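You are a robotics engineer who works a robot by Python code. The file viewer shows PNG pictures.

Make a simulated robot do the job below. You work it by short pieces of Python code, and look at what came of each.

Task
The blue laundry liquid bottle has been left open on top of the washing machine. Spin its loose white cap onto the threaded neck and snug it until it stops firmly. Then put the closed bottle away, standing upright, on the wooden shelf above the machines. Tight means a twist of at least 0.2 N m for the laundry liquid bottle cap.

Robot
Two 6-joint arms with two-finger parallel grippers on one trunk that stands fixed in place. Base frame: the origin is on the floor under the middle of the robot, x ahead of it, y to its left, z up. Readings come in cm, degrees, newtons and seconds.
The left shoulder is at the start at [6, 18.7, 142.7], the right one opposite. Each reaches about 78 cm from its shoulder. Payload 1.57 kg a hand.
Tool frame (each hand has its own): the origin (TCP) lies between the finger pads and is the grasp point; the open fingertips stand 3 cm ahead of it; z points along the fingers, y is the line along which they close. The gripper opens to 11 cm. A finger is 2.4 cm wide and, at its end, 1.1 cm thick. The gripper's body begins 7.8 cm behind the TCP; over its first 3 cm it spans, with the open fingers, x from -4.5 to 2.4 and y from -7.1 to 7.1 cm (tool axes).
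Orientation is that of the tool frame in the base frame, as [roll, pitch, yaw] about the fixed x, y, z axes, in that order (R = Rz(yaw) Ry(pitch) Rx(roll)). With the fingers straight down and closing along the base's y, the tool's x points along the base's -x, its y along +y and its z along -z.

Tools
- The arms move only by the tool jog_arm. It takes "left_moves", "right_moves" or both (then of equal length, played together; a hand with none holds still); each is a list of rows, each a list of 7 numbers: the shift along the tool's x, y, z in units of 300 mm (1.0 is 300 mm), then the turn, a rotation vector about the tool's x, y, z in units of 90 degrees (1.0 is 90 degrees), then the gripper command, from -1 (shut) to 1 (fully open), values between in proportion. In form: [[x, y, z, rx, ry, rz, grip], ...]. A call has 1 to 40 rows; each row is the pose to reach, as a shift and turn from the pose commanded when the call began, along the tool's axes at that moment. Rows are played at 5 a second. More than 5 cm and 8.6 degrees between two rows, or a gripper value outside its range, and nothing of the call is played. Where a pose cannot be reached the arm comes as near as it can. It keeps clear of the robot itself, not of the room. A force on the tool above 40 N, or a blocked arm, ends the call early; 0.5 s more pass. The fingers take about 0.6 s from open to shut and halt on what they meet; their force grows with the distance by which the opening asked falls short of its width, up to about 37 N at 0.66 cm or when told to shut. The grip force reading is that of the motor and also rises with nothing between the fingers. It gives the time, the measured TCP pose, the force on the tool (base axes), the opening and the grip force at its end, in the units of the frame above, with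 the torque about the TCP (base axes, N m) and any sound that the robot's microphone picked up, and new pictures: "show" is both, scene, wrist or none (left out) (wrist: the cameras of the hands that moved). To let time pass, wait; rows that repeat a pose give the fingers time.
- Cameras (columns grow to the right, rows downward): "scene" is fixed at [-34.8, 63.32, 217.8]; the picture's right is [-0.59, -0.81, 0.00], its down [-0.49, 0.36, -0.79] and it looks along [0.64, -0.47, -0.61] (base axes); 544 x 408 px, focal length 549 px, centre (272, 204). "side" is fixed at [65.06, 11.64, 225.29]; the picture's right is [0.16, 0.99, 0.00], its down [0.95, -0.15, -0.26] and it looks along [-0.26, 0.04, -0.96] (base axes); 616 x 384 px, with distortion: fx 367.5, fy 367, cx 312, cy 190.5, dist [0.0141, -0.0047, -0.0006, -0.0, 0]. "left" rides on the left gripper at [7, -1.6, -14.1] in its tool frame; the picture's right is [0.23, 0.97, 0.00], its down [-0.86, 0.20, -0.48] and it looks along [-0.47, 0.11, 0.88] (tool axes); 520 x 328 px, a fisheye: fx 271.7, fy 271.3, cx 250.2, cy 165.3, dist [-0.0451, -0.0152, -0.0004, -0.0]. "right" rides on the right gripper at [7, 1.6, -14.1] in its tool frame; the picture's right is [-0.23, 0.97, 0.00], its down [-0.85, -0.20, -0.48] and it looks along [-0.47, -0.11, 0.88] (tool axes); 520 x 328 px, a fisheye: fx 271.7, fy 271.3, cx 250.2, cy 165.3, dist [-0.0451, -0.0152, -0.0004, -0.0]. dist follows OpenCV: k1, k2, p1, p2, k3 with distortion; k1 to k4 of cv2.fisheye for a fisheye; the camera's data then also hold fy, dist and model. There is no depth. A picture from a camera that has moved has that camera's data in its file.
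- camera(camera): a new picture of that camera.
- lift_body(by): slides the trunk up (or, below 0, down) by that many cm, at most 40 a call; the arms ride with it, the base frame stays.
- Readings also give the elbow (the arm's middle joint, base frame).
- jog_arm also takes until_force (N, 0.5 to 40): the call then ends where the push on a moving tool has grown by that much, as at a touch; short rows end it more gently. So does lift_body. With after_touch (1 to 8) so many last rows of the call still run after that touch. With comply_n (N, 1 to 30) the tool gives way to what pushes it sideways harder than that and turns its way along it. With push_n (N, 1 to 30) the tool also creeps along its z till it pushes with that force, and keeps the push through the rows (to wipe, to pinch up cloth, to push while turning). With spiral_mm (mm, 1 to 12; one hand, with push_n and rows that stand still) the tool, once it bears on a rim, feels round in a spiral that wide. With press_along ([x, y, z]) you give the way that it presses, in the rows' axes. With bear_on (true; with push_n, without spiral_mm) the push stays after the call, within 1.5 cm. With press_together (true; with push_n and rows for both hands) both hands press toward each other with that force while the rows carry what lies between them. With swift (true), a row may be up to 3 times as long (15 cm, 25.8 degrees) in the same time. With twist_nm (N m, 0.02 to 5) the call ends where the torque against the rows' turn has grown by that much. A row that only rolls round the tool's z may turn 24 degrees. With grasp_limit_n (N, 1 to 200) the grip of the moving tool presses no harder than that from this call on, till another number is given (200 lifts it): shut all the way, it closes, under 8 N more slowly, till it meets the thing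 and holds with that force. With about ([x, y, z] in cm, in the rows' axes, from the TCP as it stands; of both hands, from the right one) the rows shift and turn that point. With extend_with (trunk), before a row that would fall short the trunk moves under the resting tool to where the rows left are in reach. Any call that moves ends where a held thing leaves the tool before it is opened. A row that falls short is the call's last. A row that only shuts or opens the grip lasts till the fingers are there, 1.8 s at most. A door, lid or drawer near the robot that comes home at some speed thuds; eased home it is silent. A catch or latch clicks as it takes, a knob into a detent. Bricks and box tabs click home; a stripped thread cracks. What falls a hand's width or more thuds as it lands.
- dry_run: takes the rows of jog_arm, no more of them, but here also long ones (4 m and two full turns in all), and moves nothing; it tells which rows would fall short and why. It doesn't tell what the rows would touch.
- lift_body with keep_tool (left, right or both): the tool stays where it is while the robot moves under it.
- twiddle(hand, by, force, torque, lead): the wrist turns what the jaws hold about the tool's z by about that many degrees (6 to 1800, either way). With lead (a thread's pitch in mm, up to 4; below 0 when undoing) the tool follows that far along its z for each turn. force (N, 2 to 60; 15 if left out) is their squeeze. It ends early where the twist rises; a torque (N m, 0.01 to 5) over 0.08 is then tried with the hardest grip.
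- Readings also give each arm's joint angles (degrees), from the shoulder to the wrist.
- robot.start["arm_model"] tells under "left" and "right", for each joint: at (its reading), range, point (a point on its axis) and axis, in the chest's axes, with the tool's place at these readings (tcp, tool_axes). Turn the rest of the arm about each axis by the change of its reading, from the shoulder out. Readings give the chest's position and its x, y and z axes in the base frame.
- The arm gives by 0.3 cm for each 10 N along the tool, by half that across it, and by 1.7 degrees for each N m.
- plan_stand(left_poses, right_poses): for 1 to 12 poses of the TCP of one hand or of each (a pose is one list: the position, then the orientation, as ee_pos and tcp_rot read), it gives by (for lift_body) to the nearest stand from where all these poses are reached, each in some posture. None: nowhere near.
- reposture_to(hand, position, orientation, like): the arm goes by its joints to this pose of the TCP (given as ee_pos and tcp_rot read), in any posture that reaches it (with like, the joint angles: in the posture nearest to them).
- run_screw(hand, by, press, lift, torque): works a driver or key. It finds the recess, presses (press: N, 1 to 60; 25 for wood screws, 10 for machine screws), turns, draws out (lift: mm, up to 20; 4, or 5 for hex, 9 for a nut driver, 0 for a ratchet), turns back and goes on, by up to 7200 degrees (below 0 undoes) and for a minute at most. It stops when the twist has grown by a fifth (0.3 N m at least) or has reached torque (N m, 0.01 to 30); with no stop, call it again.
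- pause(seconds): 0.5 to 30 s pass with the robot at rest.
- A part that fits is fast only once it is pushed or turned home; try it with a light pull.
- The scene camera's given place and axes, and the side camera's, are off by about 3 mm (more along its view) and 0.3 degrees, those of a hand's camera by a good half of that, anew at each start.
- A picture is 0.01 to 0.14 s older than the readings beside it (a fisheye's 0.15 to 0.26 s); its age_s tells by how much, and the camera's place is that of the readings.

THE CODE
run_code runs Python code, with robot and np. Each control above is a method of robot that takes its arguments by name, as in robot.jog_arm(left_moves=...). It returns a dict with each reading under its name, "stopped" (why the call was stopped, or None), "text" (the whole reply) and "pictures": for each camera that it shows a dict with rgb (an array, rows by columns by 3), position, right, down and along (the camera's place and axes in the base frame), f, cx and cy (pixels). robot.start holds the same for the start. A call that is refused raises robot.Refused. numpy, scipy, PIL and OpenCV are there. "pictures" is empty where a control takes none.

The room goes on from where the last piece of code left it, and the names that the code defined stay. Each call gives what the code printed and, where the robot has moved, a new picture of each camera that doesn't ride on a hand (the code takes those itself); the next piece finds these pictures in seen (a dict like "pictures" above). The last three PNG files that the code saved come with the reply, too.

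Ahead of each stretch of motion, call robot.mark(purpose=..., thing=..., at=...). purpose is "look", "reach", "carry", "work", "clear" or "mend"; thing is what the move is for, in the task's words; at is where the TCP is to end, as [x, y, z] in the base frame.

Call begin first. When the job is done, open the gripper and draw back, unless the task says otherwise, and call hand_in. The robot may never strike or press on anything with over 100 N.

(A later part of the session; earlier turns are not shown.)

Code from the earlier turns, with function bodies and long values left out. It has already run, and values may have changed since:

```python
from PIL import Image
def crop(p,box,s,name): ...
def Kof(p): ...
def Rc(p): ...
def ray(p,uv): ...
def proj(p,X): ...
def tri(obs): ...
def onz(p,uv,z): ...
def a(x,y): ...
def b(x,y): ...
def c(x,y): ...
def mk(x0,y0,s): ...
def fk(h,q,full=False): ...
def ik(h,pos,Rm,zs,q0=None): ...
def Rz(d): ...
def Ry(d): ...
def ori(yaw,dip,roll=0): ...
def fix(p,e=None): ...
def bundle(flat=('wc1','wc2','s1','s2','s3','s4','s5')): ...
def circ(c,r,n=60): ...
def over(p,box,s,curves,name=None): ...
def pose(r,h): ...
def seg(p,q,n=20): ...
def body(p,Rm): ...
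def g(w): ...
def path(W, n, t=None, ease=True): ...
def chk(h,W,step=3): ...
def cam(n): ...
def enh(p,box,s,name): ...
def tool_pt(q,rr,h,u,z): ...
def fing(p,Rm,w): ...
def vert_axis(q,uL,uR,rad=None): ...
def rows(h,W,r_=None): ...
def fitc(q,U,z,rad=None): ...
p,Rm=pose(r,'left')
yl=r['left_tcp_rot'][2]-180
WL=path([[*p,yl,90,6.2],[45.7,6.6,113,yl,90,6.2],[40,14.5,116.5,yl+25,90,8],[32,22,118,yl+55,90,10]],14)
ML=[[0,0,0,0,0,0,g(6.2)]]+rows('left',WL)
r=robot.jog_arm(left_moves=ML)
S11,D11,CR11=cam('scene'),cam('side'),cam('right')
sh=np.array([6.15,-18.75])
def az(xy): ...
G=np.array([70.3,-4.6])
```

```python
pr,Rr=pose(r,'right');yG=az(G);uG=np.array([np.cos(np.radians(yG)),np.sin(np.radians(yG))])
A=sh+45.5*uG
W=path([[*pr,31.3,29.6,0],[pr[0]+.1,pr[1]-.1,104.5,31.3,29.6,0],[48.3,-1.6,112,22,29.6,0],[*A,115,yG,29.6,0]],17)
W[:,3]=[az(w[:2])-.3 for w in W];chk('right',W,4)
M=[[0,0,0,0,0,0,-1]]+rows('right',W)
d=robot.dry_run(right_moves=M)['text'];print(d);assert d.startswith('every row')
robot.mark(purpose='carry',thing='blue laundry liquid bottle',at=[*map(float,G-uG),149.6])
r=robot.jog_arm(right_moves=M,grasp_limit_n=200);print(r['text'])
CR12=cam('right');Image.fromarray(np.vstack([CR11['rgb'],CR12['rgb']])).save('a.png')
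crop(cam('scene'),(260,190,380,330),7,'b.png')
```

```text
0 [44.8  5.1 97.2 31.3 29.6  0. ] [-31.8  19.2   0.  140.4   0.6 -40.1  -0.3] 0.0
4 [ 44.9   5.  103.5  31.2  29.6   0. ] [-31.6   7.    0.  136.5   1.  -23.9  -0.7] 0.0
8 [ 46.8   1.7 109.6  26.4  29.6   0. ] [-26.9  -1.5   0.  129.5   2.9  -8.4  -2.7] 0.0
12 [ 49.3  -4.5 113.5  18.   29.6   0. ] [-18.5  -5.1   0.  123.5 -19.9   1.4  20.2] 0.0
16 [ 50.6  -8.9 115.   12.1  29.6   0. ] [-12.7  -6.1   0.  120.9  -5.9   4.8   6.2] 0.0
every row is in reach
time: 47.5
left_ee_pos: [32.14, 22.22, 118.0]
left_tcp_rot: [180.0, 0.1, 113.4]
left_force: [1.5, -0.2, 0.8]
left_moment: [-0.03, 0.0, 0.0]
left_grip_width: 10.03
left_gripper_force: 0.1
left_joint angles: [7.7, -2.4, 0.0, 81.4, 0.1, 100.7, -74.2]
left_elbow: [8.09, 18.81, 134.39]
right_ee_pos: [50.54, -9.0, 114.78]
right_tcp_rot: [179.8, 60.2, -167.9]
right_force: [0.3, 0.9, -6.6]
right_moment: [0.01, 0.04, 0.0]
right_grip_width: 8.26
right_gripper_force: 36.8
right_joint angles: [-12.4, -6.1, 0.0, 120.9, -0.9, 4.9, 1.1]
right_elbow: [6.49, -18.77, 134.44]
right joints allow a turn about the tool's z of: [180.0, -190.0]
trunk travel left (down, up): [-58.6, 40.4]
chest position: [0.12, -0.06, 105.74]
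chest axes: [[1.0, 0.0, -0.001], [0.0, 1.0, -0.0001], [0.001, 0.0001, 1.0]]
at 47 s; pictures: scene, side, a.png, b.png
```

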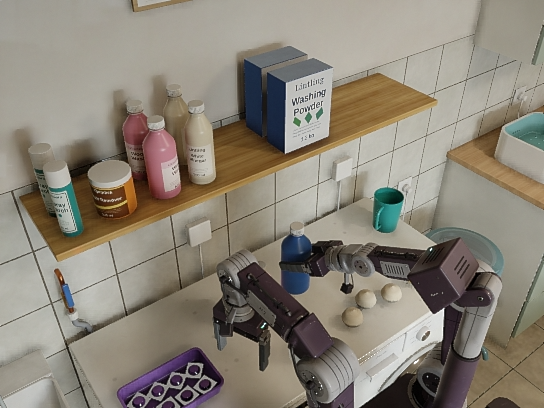

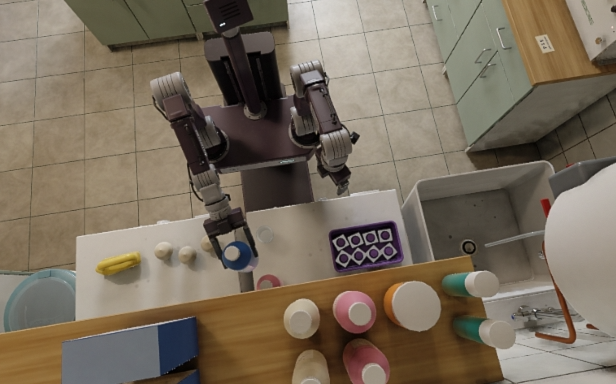

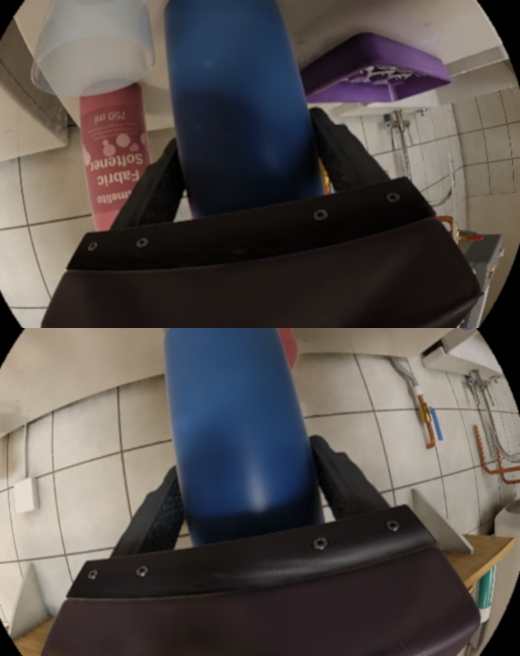

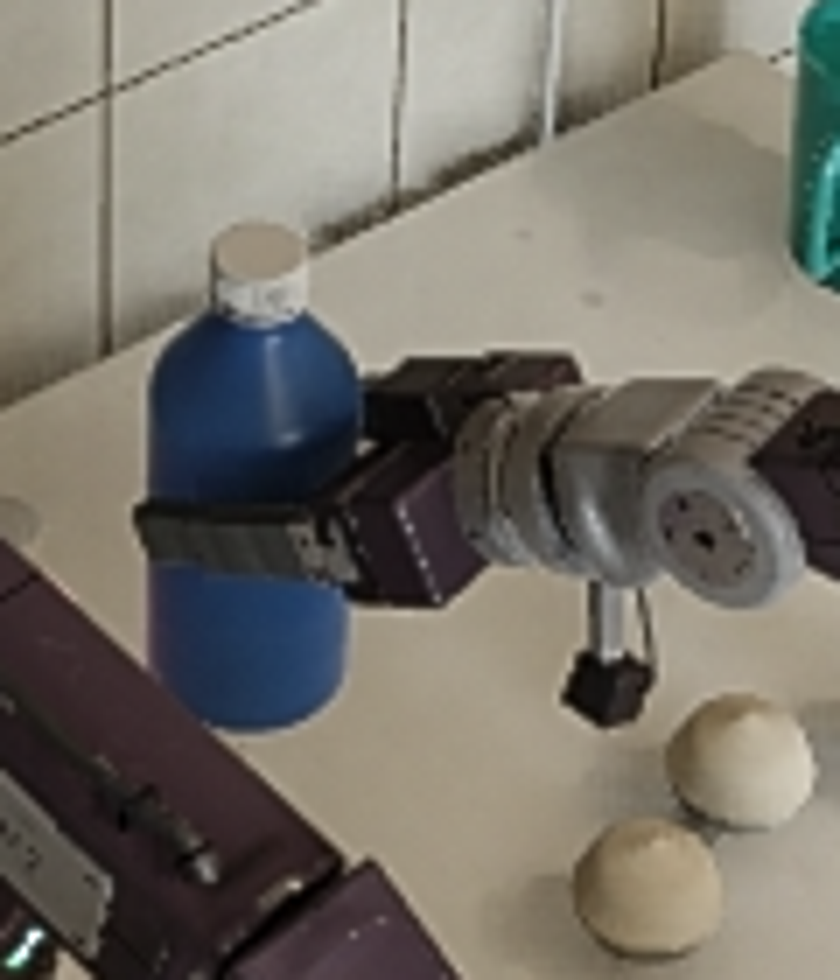

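```python
r=robot.lift_body(by=37.5);print(r['text'])
S13,D13,CR13=cam('scene'),cam('side'),cam('right')
pr,Rr=pose(r,'right');bc=pr[:2]+1.0*uG;zb=pr[2]-11.47
cv2_=[circ([*bc,zb+.3],4.15),circ([*bc,zb+15.2],4.15),circ([*bc,zb+22.05],1.87),circ([*G,138.1],4.15)]
over(S13,(170,60,330,220),6,cv2_,'a.png');over(D13,(150,200,340,360),6,cv2_,'b.png')
over(CR13,(0,0,520,328),2,[circ([*G,138.1],4.15),seg([62.8,30,138.1],[62.8,-40,138.1],70),circ([69.5,8.2,138.1],3.6),seg([66.3,-15.2,138.1],[66.3,-15.2,159])],'c.png')
```

```text
time: 52.4
left_ee_pos: [32.28, 22.19, 155.5]
left_tcp_rot: [180.0, 0.1, 113.4]
left_force: [-0.2, 0.1, 0.1]
left_moment: [-0.01, 0.04, 0.03]
left_grip_width: 10.03
left_gripper_force: 0.2
left_joint angles: [7.5, -2.4, 0.0, 81.6, 0.1, 100.5, -74.0]
left_elbow: [8.22, 19.41, 171.79]
right_ee_pos: [50.67, -8.97, 152.22]
right_tcp_rot: [179.8, 60.2, -167.9]
right_force: [1.3, 0.6, -5.6]
right_moment: [-0.01, 0.07, 0.02]
right_grip_width: 8.26
right_gripper_force: 36.6
right_joint angles: [-12.5, -6.0, 0.0, 121.1, -1.0, 4.7, 1.2]
right_elbow: [6.3, -18.69, 172.1]
trunk travel left (down, up): [-96.1, 2.9]
chest position: [0.12, 0.03, 143.32]
chest axes: [[1.0, 0.0, -0.0009], [0.0, 1.0, -0.0001], [0.0009, 0.0001, 1.0]]
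at 52 s; pictures: scene, side, a.png, b.png, c.png
```

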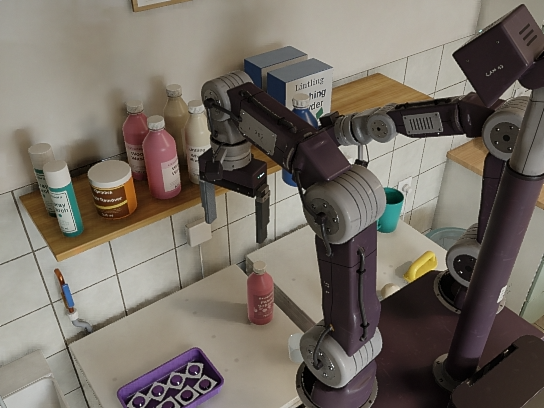

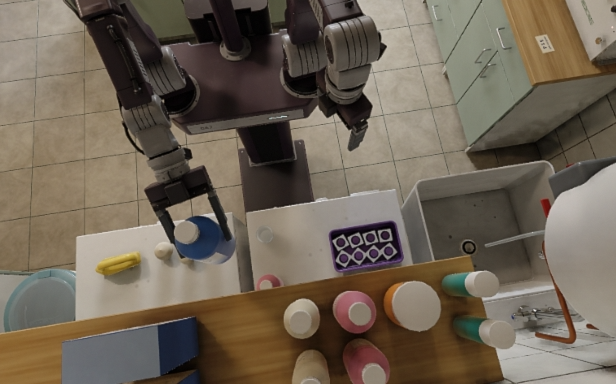

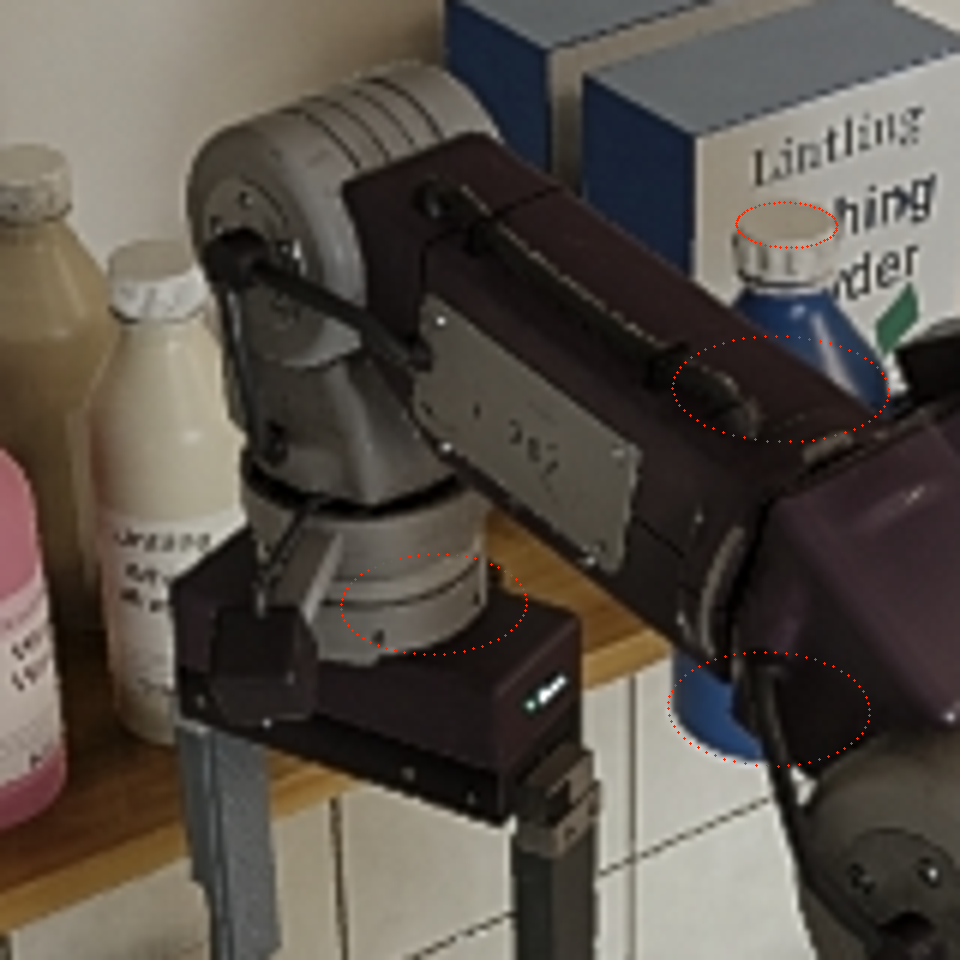

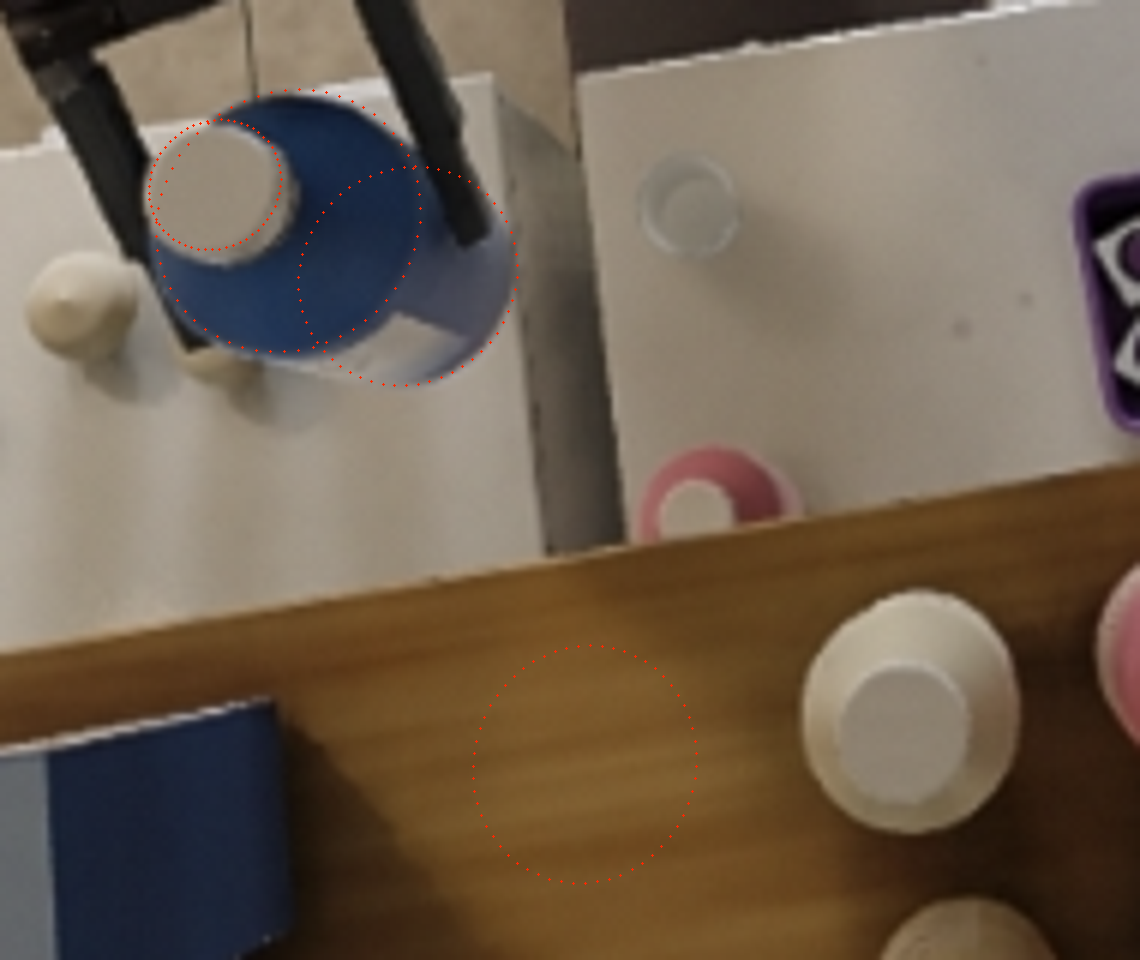

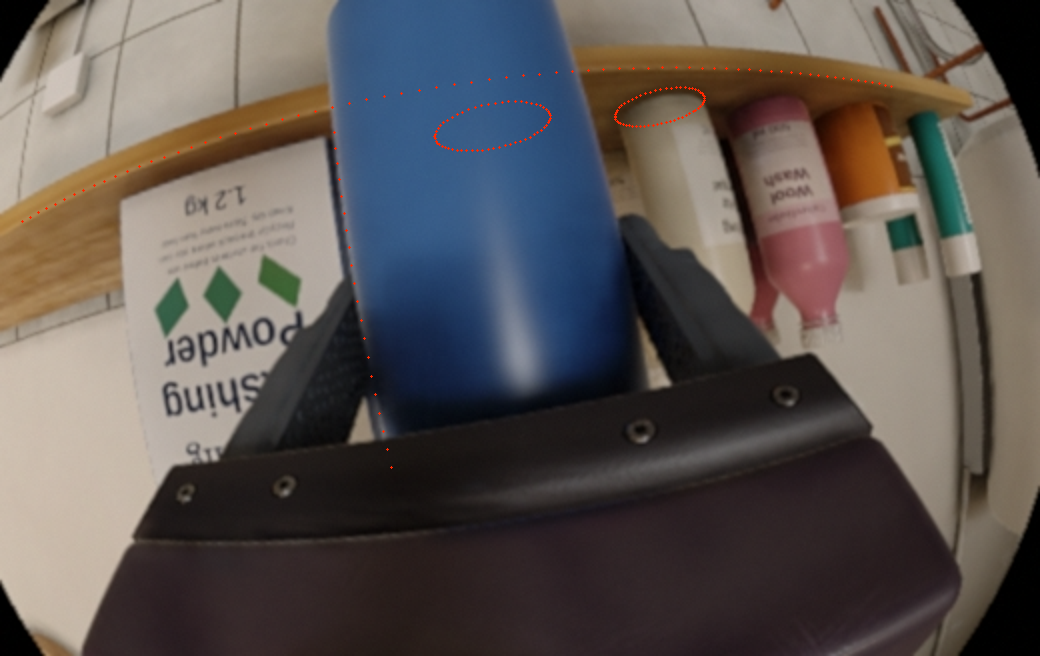

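```python
TG=G-1.0*uG
W=path([[*pr,12.1,29.8,0],[*(TG-4*uG),152.2,12.3,29.5,0],[*TG,151.0,12.3,29.4,0]],14)
d=robot.dry_run(right_moves=rows('right',W))['text'];assert d.startswith('every row'),d
robot.mark(purpose='carry',thing='blue laundry liquid bottle',at=[*map(float,TG),149.6])
r=robot.jog_arm(right_moves=rows('right',W));print(r['stopped'],r['right_ee_pos'],r['right_tcp_rot'],r['right_force'])
if r['stopped'] is None:
    pr,Rr=pose(r,'right');dn=np.array([0,0,-1.])@Rr
    r=robot.jog_arm(right_moves=[[*(dn*.22*(i+1)/30),0,0,0,-1] for i in range(11)],until_force=6);print(r['text'])
S14,D14,CR14=cam('scene'),cam('side'),cam('right')
crop(D14,(170,230,350,384),6,'a.png');crop(CR14,(0,0,520,328),2,'b.png')
```

```text
None [69.23, -4.83, 151.34] [179.8, 60.5, -167.9] [-0.1, -0.3, -6.3]
time: 59.0
left_ee_pos: [32.35, 22.3, 155.65]
left_tcp_rot: [180.0, 0.1, 113.4]
left_force: [-1.4, -0.2, -0.1]
left_moment: [0.0, -0.01, -0.02]
left_grip_width: 10.03
left_gripper_force: 0.0
left_joint angles: [7.7, -2.5, 0.0, 81.5, 0.1, 100.7, -74.2]
left_elbow: [8.11, 18.94, 171.9]
right_ee_pos: [69.36, -4.85, 149.53]
right_tcp_rot: [-179.9, 60.6, -167.6]
right_force: [0.2, 0.4, -3.5]
right_moment: [-0.05, 0.07, 0.02]
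right_grip_width: 8.26
right_gripper_force: 36.8
right_joint angles: [-12.4, 32.7, 0.0, 73.7, -0.7, 12.9, 0.7]
right_elbow: [23.89, -14.91, 165.42]
right joints allow a turn about the tool's z of: [170.0, -170.0]
trunk travel left (down, up): [-96.1, 2.9]
chest position: [0.24, -0.01, 143.2]
chest axes: [[1.0, 0.0, -0.0016], [0.0, 1.0, -0.0006], [0.0016, 0.0006, 1.0]]
stopped in row 11 (right hand): the force on the tool changed by as much as was asked; the commanded pose now lies on the row's line, as far along as the tool got
at 59 s; pictures: scene, side, a.png, b.png
```

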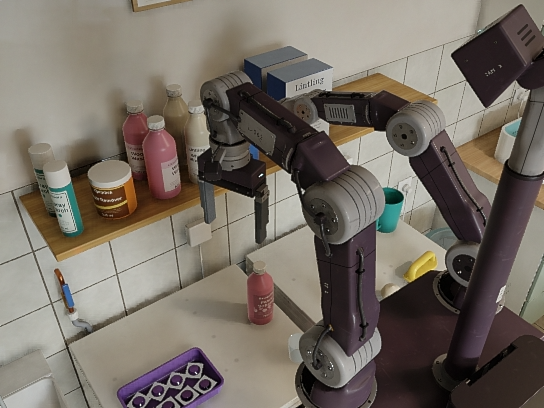

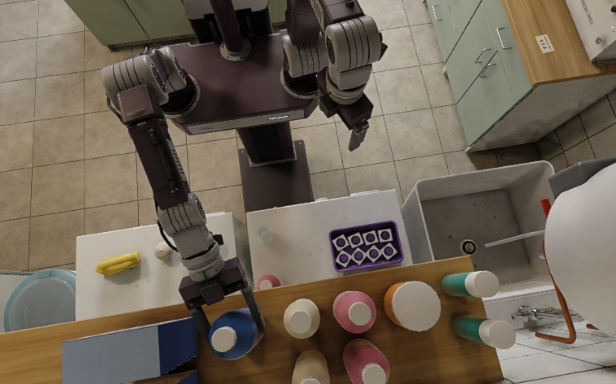

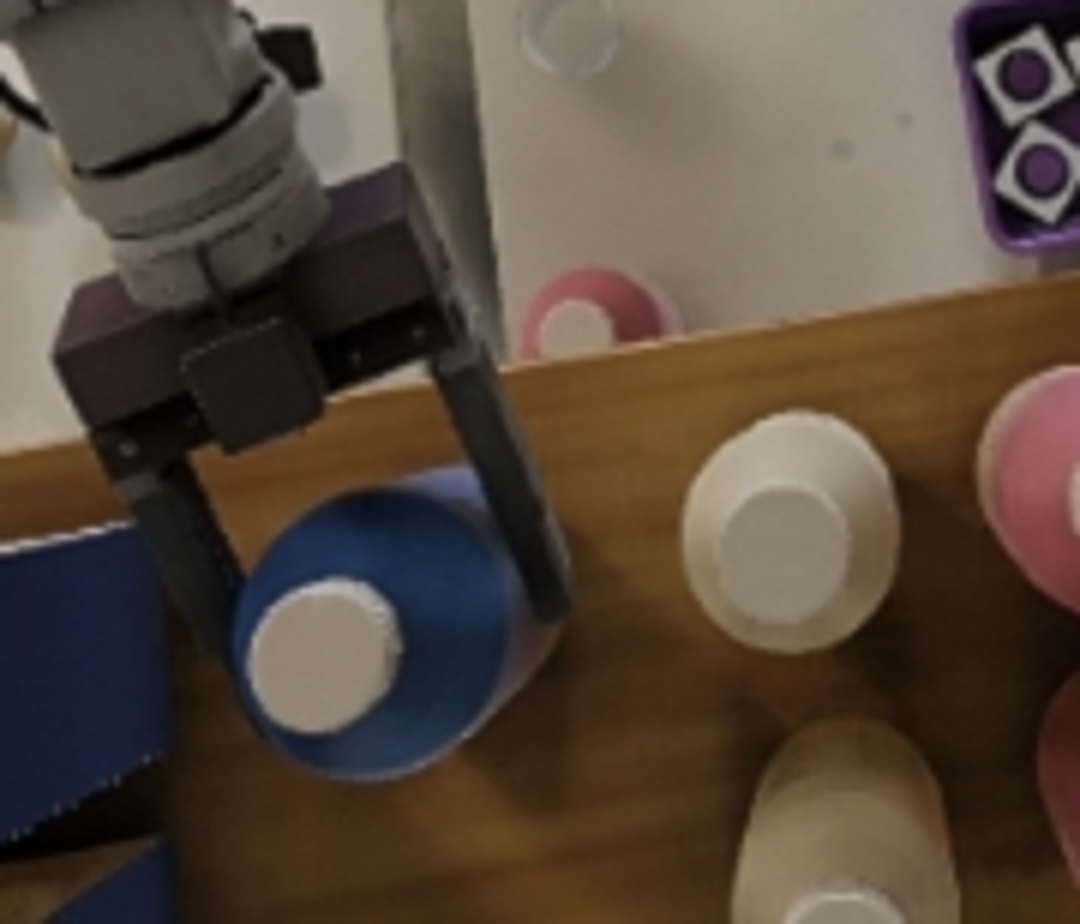

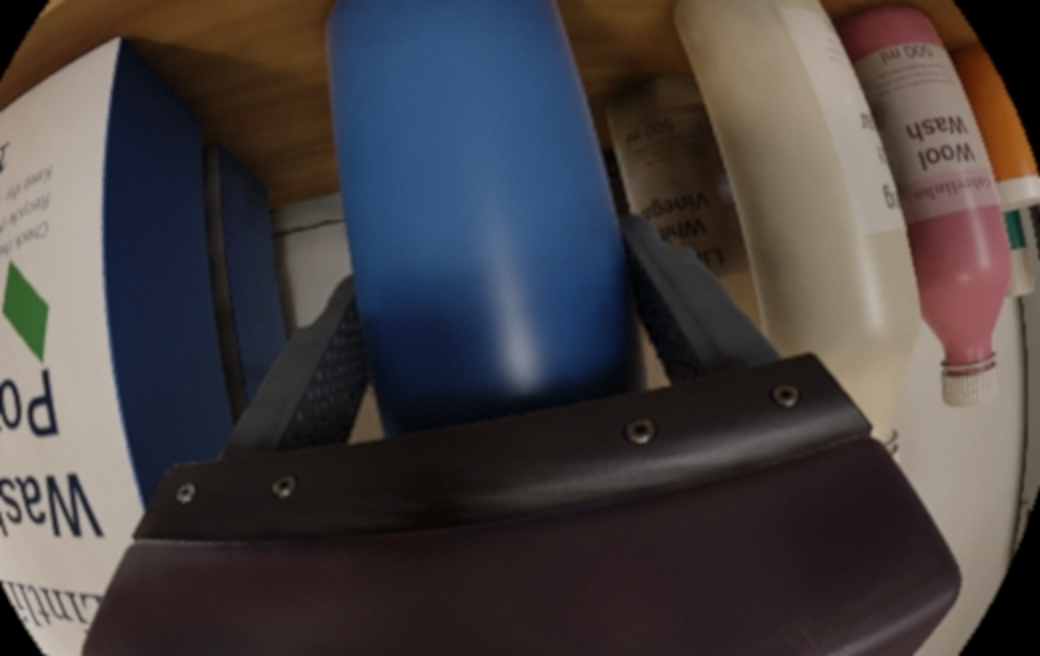

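```python
pr,Rr=pose(r,'right');E_=np.r_[pr[:2]-17*uG,151.5]
W=path([[*pr,12.4,29.4,10.8],[*E_,12.4,29.4,10.8]],12)
M=[[0,0,0,0,0,0,g(10.8)]]+rows('right',W)
robot.mark(purpose='clear',thing='blue laundry liquid bottle',at=list(map(float,E_)))
r=robot.jog_arm(right_moves=M);print(r['text'])
S15,D15,CR15=cam('scene'),cam('side'),cam('right')
cv3=[circ([*G,138.3],4.15),circ([*G,153.3],4.15),circ([*G,160.1],1.87)]
over(D15,(170,230,350,384),6,cv3,'a.png');crop(CR15,(0,0,520,328),2,'b.png')
```

```text
time: 63.2
left_ee_pos: [32.07, 22.31, 155.64]
left_tcp_rot: [179.9, 0.1, 113.4]
left_force: [0.4, 0.3, -0.3]
left_moment: [0.0, 0.01, -0.03]
left_grip_width: 10.03
left_gripper_force: 0.0
left_joint angles: [7.7, -2.4, 0.0, 81.4, 0.1, 100.7, -74.2]
left_elbow: [8.11, 18.94, 171.9]
right_ee_pos: [52.69, -8.54, 151.47]
right_tcp_rot: [-179.9, 60.6, -167.6]
right_force: [-1.0, 0.3, 0.1]
right_moment: [0.03, -0.02, 0.03]
right_grip_width: 10.76
right_gripper_force: 0.1
right_joint angles: [-12.4, -1.3, 0.0, 118.3, -3.1, 2.3, 3.1]
right_elbow: [8.47, -17.99, 171.93]
right joints allow a turn about the tool's z of: [210.0, -210.0]
trunk travel left (down, up): [-96.1, 2.9]
chest position: [0.1, 0.13, 143.19]
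chest axes: [[1.0, 0.0, -0.0005], [0.0, 1.0, -0.0002], [0.0005, 0.0002, 1.0]]
at 63 s; pictures: scene, side, a.png, b.png
```

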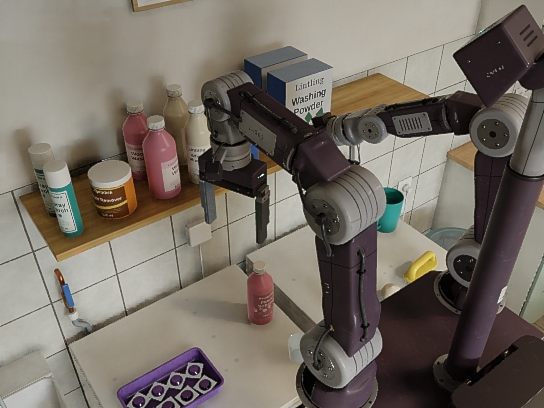

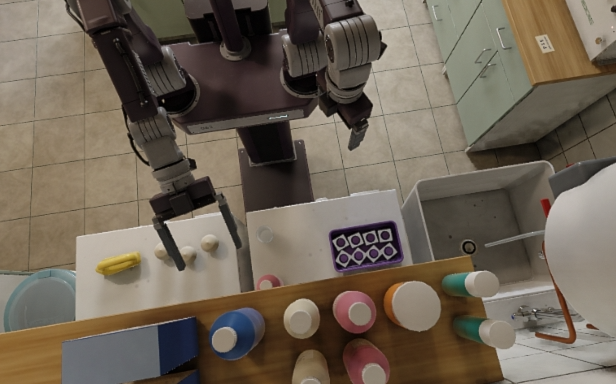

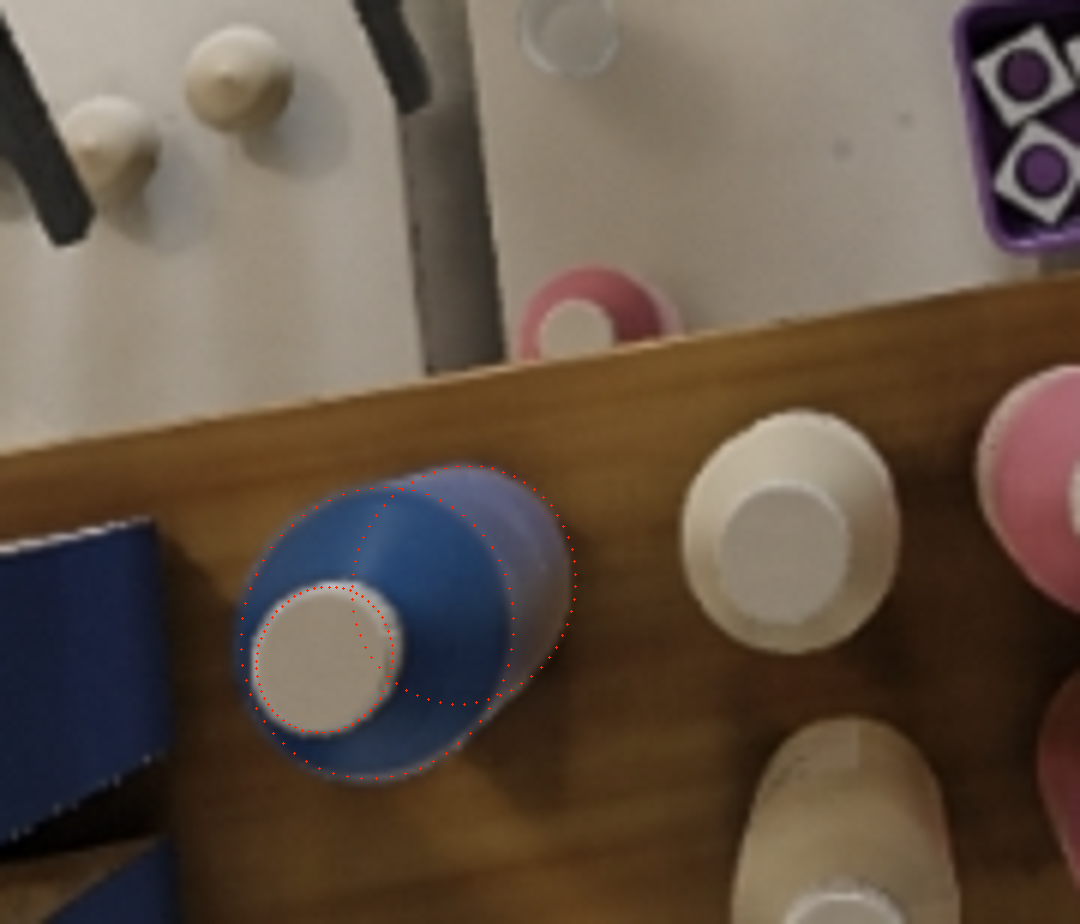

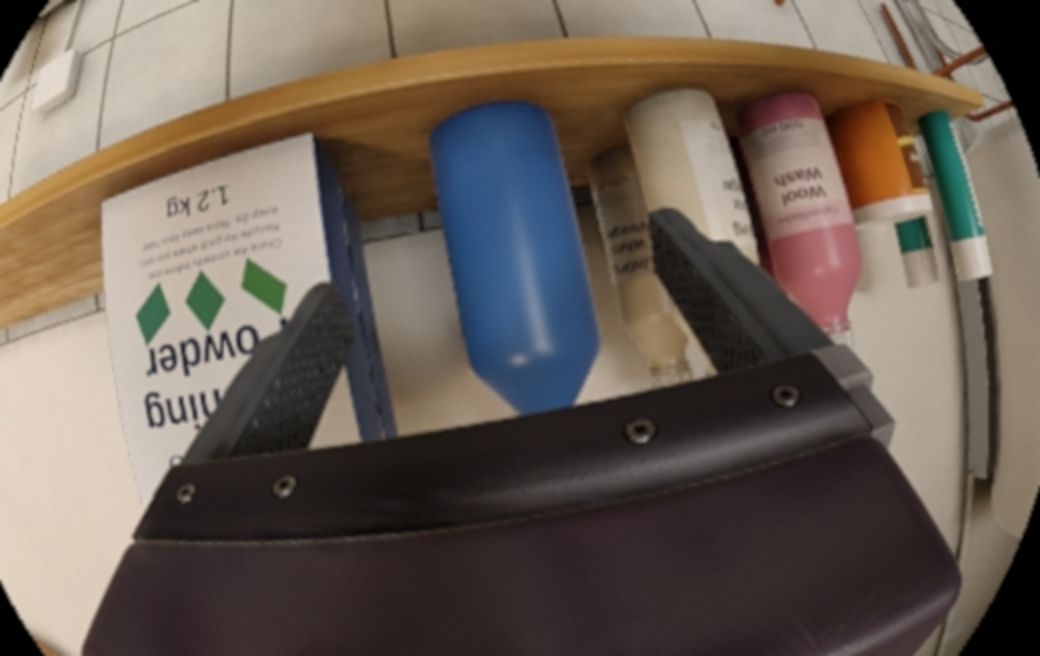

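Request:
hand_in()

```text
Handed in.
```

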